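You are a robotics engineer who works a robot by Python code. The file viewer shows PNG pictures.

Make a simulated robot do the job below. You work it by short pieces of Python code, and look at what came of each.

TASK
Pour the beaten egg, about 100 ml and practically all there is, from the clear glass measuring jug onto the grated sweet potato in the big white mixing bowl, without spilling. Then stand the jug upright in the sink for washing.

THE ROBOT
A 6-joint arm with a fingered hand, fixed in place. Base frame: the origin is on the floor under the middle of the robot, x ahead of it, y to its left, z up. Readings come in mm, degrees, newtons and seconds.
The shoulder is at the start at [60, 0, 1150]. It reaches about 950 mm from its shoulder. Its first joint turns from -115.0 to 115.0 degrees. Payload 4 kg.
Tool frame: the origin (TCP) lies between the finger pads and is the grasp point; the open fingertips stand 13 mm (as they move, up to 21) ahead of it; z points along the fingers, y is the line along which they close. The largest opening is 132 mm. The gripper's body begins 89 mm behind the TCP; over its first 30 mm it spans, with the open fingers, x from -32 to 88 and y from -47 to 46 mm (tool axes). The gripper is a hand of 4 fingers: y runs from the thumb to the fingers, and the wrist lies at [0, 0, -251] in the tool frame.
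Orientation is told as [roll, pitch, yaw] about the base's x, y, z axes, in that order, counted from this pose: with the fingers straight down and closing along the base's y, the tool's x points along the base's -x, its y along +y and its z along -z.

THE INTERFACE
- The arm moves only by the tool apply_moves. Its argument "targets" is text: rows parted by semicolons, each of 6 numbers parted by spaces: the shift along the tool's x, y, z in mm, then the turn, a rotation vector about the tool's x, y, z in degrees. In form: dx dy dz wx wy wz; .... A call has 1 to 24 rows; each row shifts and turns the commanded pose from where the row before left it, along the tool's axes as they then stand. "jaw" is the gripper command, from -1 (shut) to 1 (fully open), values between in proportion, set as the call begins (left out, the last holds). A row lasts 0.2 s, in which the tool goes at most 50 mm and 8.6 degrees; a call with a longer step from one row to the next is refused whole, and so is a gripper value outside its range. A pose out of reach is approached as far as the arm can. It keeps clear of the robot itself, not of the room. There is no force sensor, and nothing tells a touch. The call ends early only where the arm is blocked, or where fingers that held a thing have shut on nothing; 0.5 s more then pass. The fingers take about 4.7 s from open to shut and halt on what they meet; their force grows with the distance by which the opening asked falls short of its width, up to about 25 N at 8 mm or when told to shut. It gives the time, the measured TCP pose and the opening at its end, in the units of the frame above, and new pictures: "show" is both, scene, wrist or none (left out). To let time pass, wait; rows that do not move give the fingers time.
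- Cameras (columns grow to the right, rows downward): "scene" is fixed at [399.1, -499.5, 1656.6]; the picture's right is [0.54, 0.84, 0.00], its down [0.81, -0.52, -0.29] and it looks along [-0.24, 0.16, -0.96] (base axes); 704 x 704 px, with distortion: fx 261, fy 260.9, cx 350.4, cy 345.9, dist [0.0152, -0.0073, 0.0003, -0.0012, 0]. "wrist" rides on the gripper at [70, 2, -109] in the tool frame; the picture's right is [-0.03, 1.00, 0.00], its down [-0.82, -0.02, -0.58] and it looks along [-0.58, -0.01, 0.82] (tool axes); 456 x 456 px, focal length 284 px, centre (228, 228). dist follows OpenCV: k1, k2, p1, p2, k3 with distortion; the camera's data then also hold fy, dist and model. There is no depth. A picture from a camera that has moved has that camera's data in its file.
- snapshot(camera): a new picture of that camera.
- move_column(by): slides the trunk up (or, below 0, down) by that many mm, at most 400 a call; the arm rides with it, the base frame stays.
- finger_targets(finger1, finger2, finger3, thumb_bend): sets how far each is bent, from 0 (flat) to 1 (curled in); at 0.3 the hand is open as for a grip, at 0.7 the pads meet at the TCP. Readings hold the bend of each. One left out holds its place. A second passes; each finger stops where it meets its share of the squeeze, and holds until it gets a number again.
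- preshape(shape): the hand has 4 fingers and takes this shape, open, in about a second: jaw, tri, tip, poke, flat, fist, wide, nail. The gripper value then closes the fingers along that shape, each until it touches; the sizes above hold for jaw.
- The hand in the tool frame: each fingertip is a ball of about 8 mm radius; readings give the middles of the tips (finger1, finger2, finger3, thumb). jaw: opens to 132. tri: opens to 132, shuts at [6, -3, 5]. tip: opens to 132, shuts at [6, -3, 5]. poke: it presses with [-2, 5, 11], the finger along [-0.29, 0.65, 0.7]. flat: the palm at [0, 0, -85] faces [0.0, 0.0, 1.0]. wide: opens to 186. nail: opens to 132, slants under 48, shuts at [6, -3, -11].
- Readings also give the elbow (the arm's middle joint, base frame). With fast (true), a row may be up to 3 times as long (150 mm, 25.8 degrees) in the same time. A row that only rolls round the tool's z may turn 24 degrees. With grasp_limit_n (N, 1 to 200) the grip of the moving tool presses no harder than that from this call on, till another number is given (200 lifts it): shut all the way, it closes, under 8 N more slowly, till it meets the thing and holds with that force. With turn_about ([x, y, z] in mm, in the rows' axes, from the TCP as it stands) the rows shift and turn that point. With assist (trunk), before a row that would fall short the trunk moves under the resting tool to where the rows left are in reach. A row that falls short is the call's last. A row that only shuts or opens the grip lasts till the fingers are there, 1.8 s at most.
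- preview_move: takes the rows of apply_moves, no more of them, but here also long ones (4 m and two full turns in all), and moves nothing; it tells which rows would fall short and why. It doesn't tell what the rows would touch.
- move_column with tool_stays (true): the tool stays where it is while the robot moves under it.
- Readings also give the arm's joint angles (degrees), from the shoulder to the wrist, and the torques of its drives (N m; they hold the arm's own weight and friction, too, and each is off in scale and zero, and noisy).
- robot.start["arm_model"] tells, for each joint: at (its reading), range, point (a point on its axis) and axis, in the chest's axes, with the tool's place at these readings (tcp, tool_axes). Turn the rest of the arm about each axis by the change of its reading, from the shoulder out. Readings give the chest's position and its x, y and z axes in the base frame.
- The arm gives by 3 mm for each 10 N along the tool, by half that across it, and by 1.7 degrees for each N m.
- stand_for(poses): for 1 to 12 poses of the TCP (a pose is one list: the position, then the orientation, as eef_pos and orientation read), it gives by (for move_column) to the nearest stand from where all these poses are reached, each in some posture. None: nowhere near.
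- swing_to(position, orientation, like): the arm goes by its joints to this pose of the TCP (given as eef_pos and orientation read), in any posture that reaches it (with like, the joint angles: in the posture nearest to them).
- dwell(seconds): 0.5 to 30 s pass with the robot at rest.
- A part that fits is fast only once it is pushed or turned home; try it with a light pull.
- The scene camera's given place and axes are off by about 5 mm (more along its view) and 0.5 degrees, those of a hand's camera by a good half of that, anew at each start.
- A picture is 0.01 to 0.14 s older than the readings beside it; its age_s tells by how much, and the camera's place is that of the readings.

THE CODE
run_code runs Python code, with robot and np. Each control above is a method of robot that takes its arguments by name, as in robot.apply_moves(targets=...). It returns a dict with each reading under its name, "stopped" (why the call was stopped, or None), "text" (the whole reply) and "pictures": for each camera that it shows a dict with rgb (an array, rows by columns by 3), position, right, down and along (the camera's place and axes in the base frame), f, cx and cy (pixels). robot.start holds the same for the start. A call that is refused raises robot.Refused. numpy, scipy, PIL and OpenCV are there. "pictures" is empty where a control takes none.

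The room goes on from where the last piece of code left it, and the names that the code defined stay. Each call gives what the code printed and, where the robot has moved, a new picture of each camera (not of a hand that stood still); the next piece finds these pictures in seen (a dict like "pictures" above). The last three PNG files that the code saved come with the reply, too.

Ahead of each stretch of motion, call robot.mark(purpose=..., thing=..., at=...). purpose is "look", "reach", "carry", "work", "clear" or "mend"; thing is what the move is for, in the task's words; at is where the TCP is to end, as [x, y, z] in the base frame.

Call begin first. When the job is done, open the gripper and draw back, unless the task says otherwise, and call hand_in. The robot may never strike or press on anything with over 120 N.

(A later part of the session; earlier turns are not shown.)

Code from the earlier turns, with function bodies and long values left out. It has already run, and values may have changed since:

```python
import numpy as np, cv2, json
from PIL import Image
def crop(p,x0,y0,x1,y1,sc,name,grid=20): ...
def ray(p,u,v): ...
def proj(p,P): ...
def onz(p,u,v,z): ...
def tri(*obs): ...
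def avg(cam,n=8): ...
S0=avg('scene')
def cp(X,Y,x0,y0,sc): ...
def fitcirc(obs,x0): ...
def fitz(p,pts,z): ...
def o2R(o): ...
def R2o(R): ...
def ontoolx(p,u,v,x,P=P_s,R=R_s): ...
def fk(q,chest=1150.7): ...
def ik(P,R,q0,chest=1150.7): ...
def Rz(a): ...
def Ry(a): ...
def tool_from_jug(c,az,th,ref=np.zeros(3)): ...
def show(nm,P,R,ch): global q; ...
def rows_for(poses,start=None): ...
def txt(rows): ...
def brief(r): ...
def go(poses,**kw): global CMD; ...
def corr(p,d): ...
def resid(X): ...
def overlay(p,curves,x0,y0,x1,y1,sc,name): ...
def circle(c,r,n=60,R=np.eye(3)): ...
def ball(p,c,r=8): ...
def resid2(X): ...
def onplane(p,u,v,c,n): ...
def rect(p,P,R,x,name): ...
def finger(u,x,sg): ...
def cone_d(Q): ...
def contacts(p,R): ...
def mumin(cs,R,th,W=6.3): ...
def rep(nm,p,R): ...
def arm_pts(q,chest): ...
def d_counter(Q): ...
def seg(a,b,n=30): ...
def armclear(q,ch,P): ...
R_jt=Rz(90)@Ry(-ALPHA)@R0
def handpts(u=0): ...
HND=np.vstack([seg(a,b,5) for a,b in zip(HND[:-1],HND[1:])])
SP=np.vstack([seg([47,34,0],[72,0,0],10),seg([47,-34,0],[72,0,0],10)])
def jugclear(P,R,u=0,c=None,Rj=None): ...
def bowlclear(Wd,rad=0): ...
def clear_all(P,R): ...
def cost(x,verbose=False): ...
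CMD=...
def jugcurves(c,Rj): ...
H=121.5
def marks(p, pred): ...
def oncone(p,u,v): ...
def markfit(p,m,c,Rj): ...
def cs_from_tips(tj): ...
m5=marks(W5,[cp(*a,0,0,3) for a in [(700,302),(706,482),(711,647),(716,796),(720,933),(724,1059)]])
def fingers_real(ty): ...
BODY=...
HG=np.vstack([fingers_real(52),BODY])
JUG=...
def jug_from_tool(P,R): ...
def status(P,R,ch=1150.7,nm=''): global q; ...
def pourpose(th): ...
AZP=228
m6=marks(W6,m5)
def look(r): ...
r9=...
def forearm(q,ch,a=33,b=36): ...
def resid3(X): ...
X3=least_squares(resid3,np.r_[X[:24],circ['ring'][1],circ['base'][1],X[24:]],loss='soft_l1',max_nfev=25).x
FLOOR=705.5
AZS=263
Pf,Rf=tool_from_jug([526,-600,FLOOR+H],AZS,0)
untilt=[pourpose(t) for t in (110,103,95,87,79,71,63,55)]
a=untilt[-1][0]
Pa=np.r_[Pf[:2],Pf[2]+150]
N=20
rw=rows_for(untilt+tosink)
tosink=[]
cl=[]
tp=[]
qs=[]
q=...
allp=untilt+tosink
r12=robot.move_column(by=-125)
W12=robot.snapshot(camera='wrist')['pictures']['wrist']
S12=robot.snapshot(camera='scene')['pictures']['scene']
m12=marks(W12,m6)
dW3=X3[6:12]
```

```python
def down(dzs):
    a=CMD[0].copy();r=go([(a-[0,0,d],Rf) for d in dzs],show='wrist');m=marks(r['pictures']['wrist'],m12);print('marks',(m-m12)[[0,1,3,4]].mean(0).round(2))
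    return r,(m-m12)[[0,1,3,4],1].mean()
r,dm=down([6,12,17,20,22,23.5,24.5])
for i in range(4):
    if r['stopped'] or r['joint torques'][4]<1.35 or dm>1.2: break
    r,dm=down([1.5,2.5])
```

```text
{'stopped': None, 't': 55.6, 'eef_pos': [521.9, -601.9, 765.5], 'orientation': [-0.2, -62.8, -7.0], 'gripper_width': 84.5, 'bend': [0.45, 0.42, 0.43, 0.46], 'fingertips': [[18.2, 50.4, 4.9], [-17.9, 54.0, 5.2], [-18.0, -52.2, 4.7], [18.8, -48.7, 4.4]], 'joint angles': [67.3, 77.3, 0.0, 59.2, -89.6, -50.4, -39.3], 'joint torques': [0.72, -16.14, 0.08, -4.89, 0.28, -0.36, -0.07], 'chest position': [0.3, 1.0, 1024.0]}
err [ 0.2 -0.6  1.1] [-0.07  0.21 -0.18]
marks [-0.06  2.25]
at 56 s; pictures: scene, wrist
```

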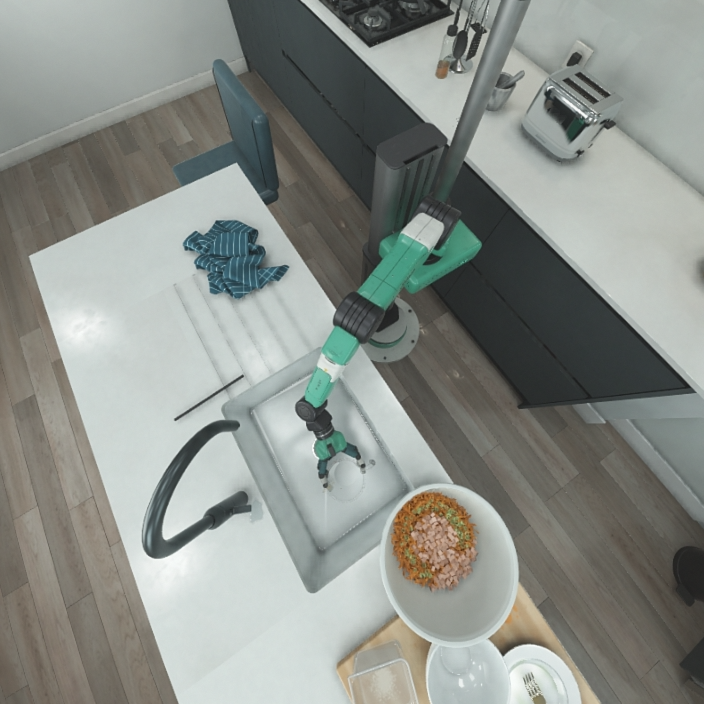

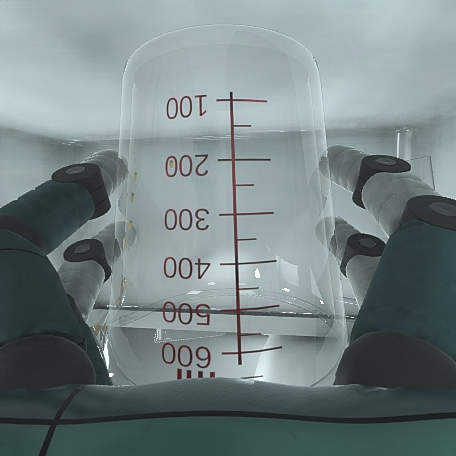

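```python
Pn=CMD[0].copy();cJ,RJ=jug_from_tool(Pn+[0,0,1],Rf);zt=Rf[:,2]
out=[(Pn-d*zt,Rf) for d in (6,18,32,45)]
b0=out[-1][0];hb=-np.r_[zt[:2],0]/np.linalg.norm(zt[:2])
for bk,up,side in [(6,15,0),(8,40,0),(8,75,2),(8,115,8),(8,155,20),(6,192,40),(3,220,65),(0,238,90),(0,245,105)]:
    out.append((b0+bk*hb+[0,side,up],Rf))
HO=np.vstack([fingers_real(69),BODY]);q=np.array(r['joint angles']);mins=[]
for P,R in [(Pn,Rf)]+out:
    Wd=HO[:,:3]@R.T+P;Q=(Wd-cJ)@RJ;q,e=ik(P,R,q,1024);ed,cy_=forearm(q,1024)
    v=[(cone_d(Q)[0]-HO[:,3]).min(),(np.linalg.norm(Q[:,None]-HND,axis=2)-6-HO[:,3:]).min(),(np.linalg.norm(Q[:,None]-SP,axis=2)-HO[:,3:]).min(),d_counter(ed).min(),d_counter(cy_).min(),armclear(q,1024,P)['tap'],bowlclear(Wd,HO[:,3])]
    mins.append(v);print(P.round(),q.round(),np.round(v))
if np.min(mins)>4:
    robot.mark(purpose='clear',thing='clear glass measuring jug',at=out[-1][0].round().tolist())
    r13=go([(Pn,Rf)],jaw=0.29,show='wrist');crop(r13['pictures']['wrist'],0,0,456,456,2,'a.png')
    if r13['gripper_width']>115:
        r14=go(out,show='both');crop(r14['pictures']['scene'],200,320,540,704,3,'b.png')
```

```text
[ 522. -601.  764.] [ 67.  78.   0.  59. -89. -51. -40.] [  3.   9.  16.  26.  61. 254.  50.]
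[ 516. -601.  767.] [ 68.  77.   0.  60. -89. -51. -40.] [  5.  12.  18.  29.  60. 252.  54.]
[ 506. -599.  773.] [ 69.  75.   0.  63. -89. -52. -42.] [  7.  17.  20.  33.  59. 248.  64.]
[ 493. -598.  779.] [ 70.  74.   0.  66. -89. -52. -43.] [  9.  18.  23.  38.  48. 245.  76.]
[ 482. -596.  785.] [ 71.  72.   0.  68. -89. -53. -44.] [ 12.  23.  26.  35.  37. 243.  87.]
[ 476. -596.  800.] [ 71.  70.   0.  70. -89. -53. -44.] [ 13.  24.  18.  34.  31. 235.  93.]
[ 474. -595.  825.] [ 71.  67.   0.  72. -91. -53. -42.] [ 14.  31.  17.  47.  29. 221.  94.]
[ 474. -593.  860.] [ 71.  63.   0.  74. -92. -53. -40.] [ 25.  47.  26.  76.  39. 200.  94.]
[ 474. -587.  900.] [ 71.  58.   0.  76. -94. -53. -37.] [ 51.  71.  52. 112.  66. 179.  93.]
[ 474. -575.  940.] [ 71.  53.   0.  79. -95. -53. -34.] [ 87. 105.  88. 146. 100. 170.  91.]
[ 476. -556.  977.] [ 70.  47.   0.  84. -95. -53. -33.] [122. 141. 125. 179. 133. 176.  88.]
[ 479. -531. 1005.] [ 69.  42.   0.  89. -95. -52. -32.] [150. 171. 157. 206. 151. 196.  85.]
[ 482. -506. 1023.] [ 67.  38.   0.  94. -94. -51. -33.] [168. 187. 181. 226. 163. 220.  85.]
[ 482. -491. 1030.] [ 67.  36.   0.  97. -92. -50. -34.] [175. 192. 194. 234. 168. 235.  88.]
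at 56 s; pictures: none, as the robot has not moved
```

```python
robot.mark(purpose='clear',thing='clear glass measuring jug',at=out[-1][0].round().tolist())
r13=go([(Pn,Rf)],jaw=0.31,show='wrist');crop(r13['pictures']['wrist'],0,0,456,456,2,'a.png')
if r13['gripper_width']>115:
    r14=go(out,show='both');crop(r14['pictures']['scene'],200,320,540,704,3,'b.png')
```

```text
{'stopped': None, 't': 57.0, 'eef_pos': [521.3, -601.9, 764.1], 'orientation': [-0.1, -62.9, -7.0], 'gripper_width': 122.1, 'bend': [0.33, 0.33, 0.33, 0.33], 'fingertips': [[19.3, 68.1, 6.1], [-19.0, 69.9, 4.5], [-18.6, -68.4, 4.8], [18.6, -69.1, 5.3]], 'joint angles': [67.4, 77.5, 0.0, 59.1, -89.4, -50.5, -39.6], 'joint torques': [0.15, -17.4, 0.14, -7.18, 0.94, -0.61, -0.04], 'chest position': [0.3, 0.9, 1024.0]}
err [-0.4 -0.6 -0.3] [-0.03  0.1  -0.09]
{'stopped': None, 't': 60.5, 'eef_pos': [481.4, -491.5, 1029.8], 'orientation': [-0.1, -62.7, -7.1], 'gripper_width': 122.3, 'bend': [0.33, 0.33, 0.33, 0.33], 'fingertips': [[19.3, 68.1, 6.1], [-19.0, 69.9, 4.5], [-18.6, -68.4, 4.8], [18.6, -69.1, 5.3]], 'joint angles': [66.7, 35.7, 0.0, 96.4, -92.8, -50.2, -33.6], 'joint torques': [0.32, -12.18, -0.09, -7.44, 0.96, -0.58, -0.04], 'chest position': [0.3, 0.9, 1024.0]}
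err [-0.5 -0.1 -0. ] [-0.01  0.3  -0.19]
at 61 s; pictures: scene, wrist, a.png, b.png
```

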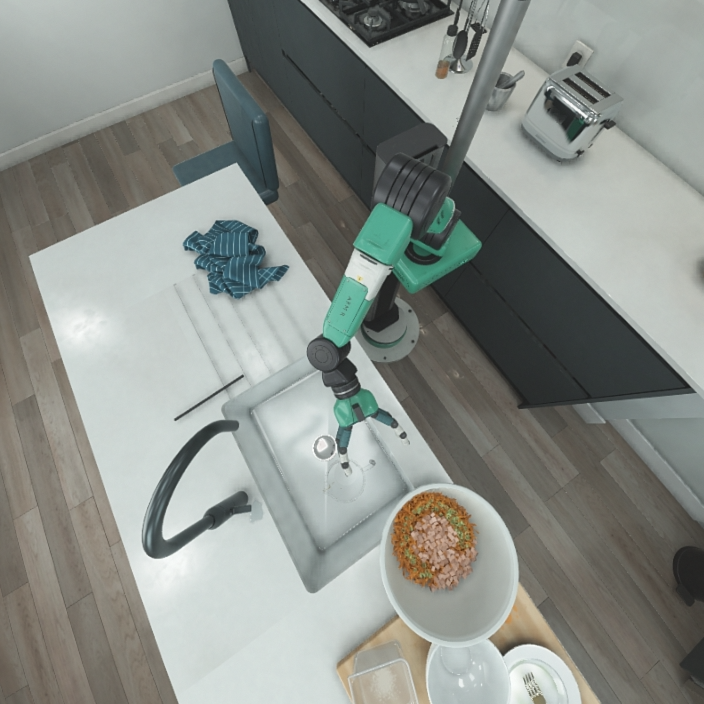

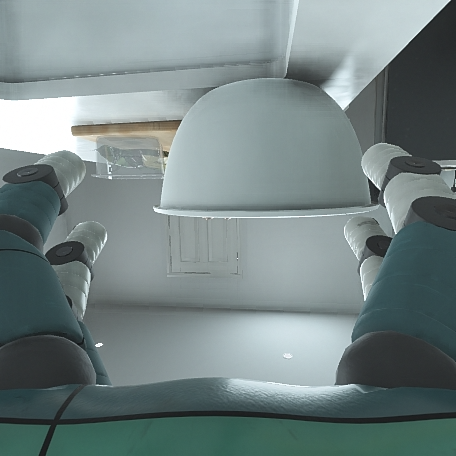

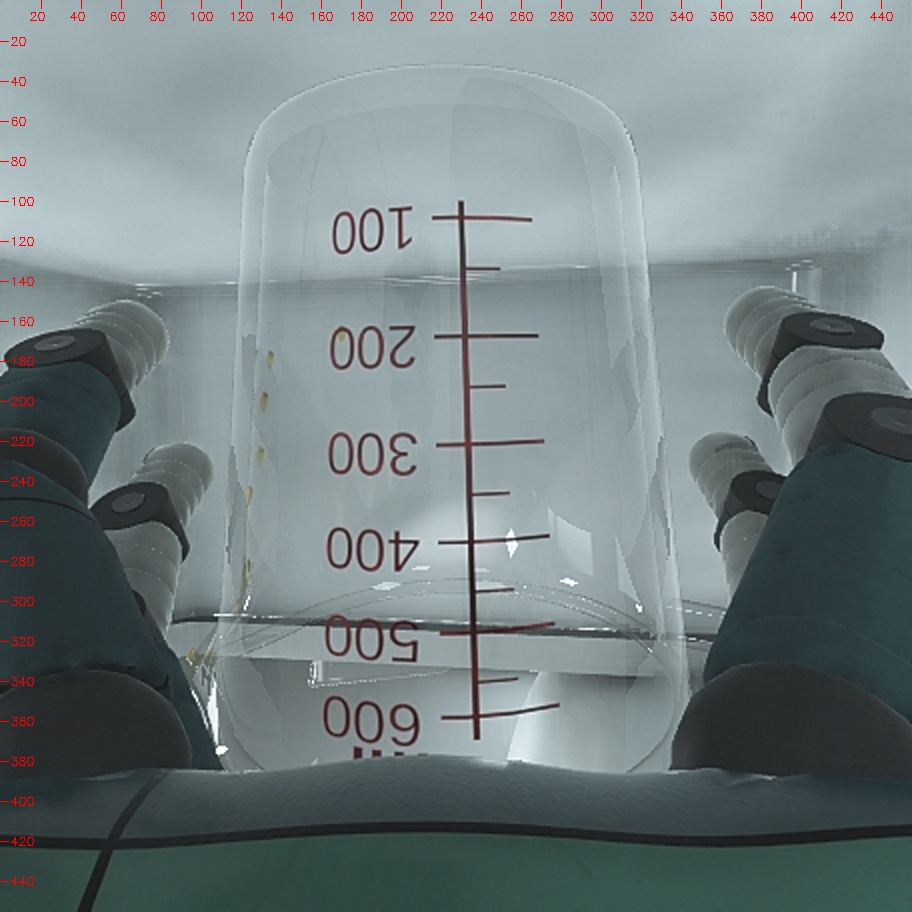

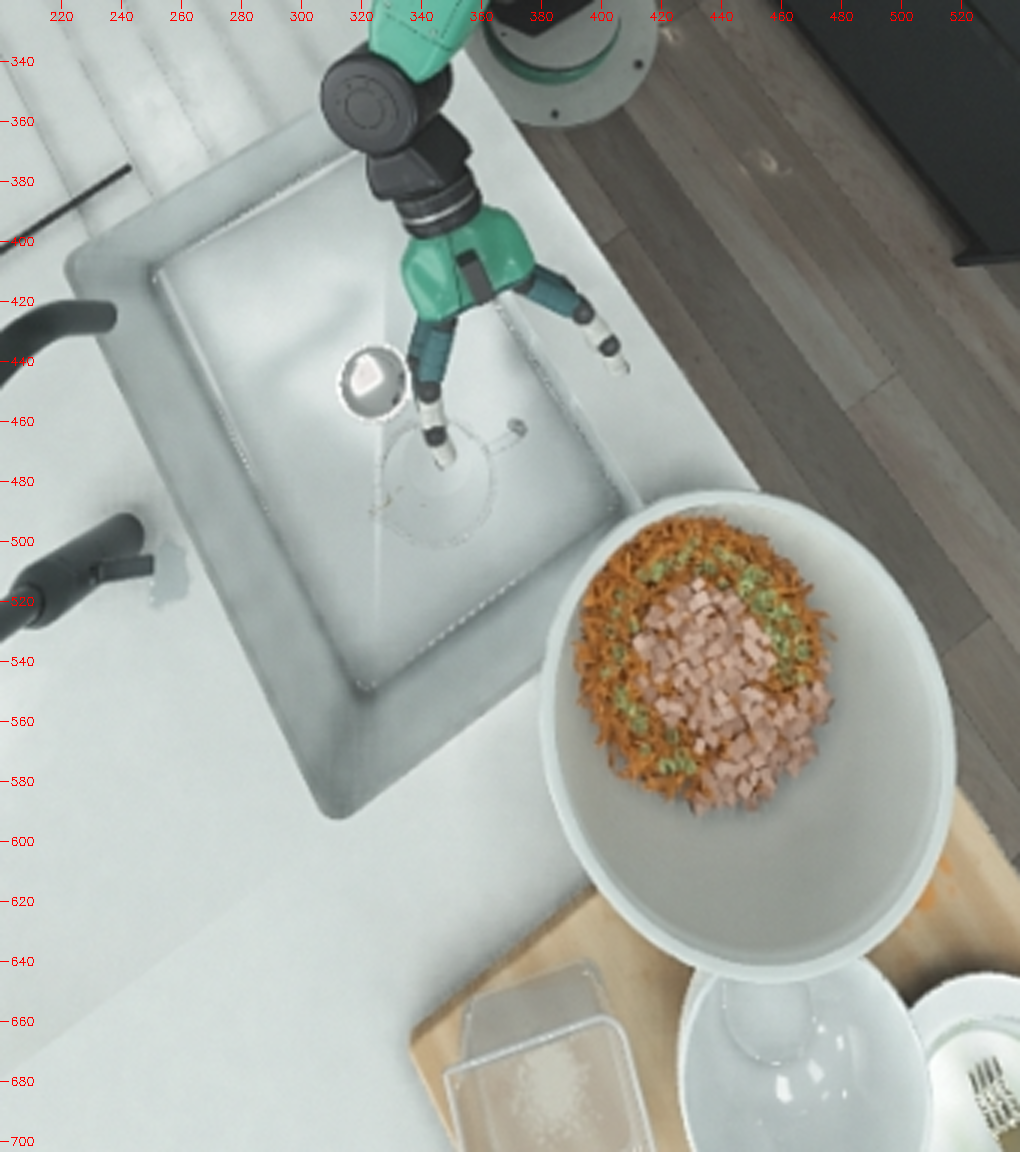

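```python
SE=robot.snapshot(camera='scene')['pictures']['scene']
d=np.abs(SE['rgb'].astype(float)-S0['rgb']);Image.fromarray(np.clip(d*5,0,255).astype(np.uint8)).save('a.png')
overlay(corr(SE,X3[:6]),jugcurves(cJ,RJ)[:4],300,430,400,520,9,'b.png')
```

```text
at 61 s; pictures: a.png, b.png
```

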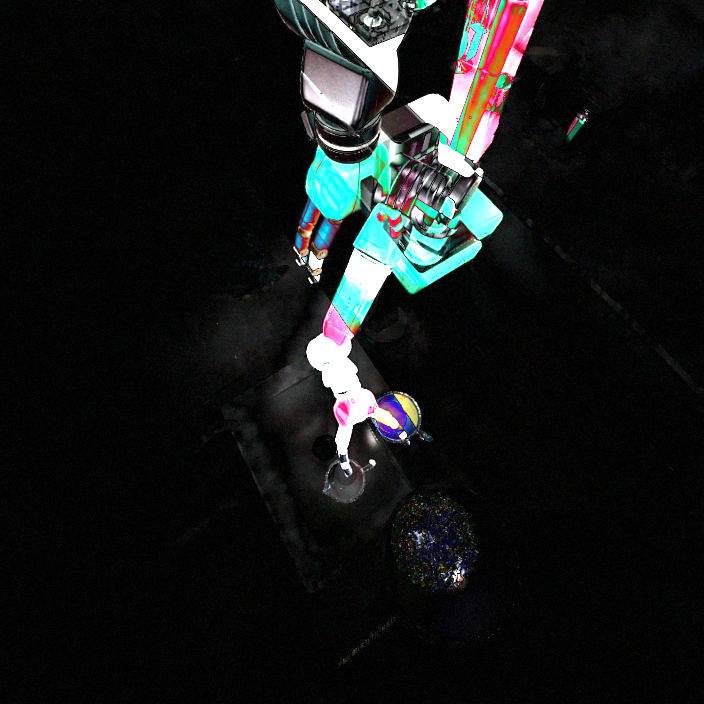

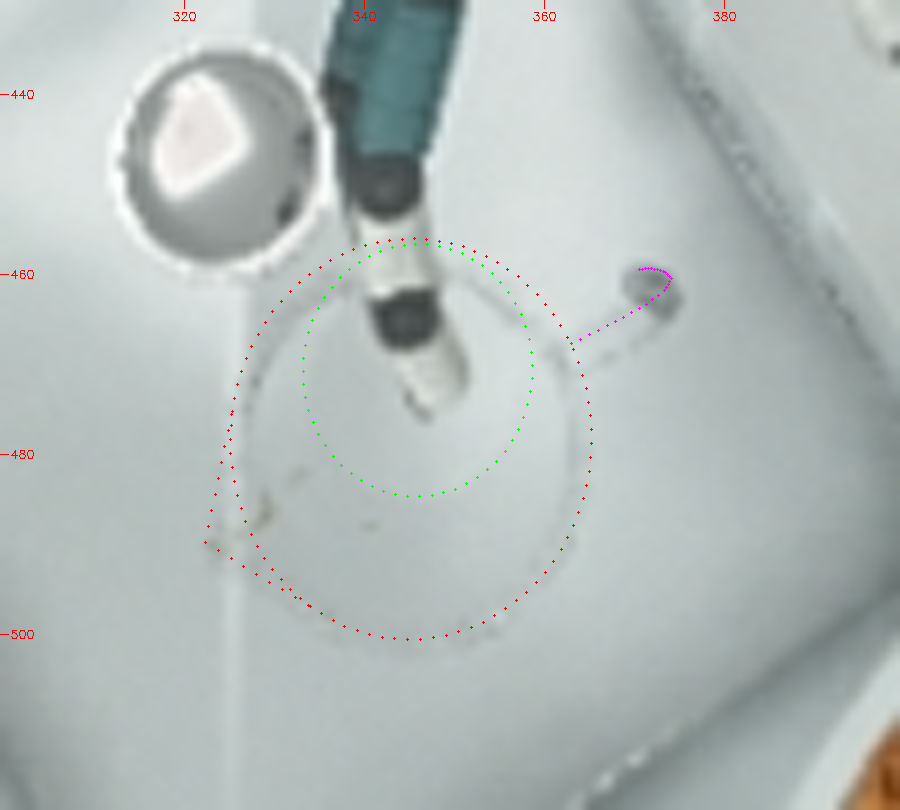

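Request:
hand_in()

```text
Handed in.
```

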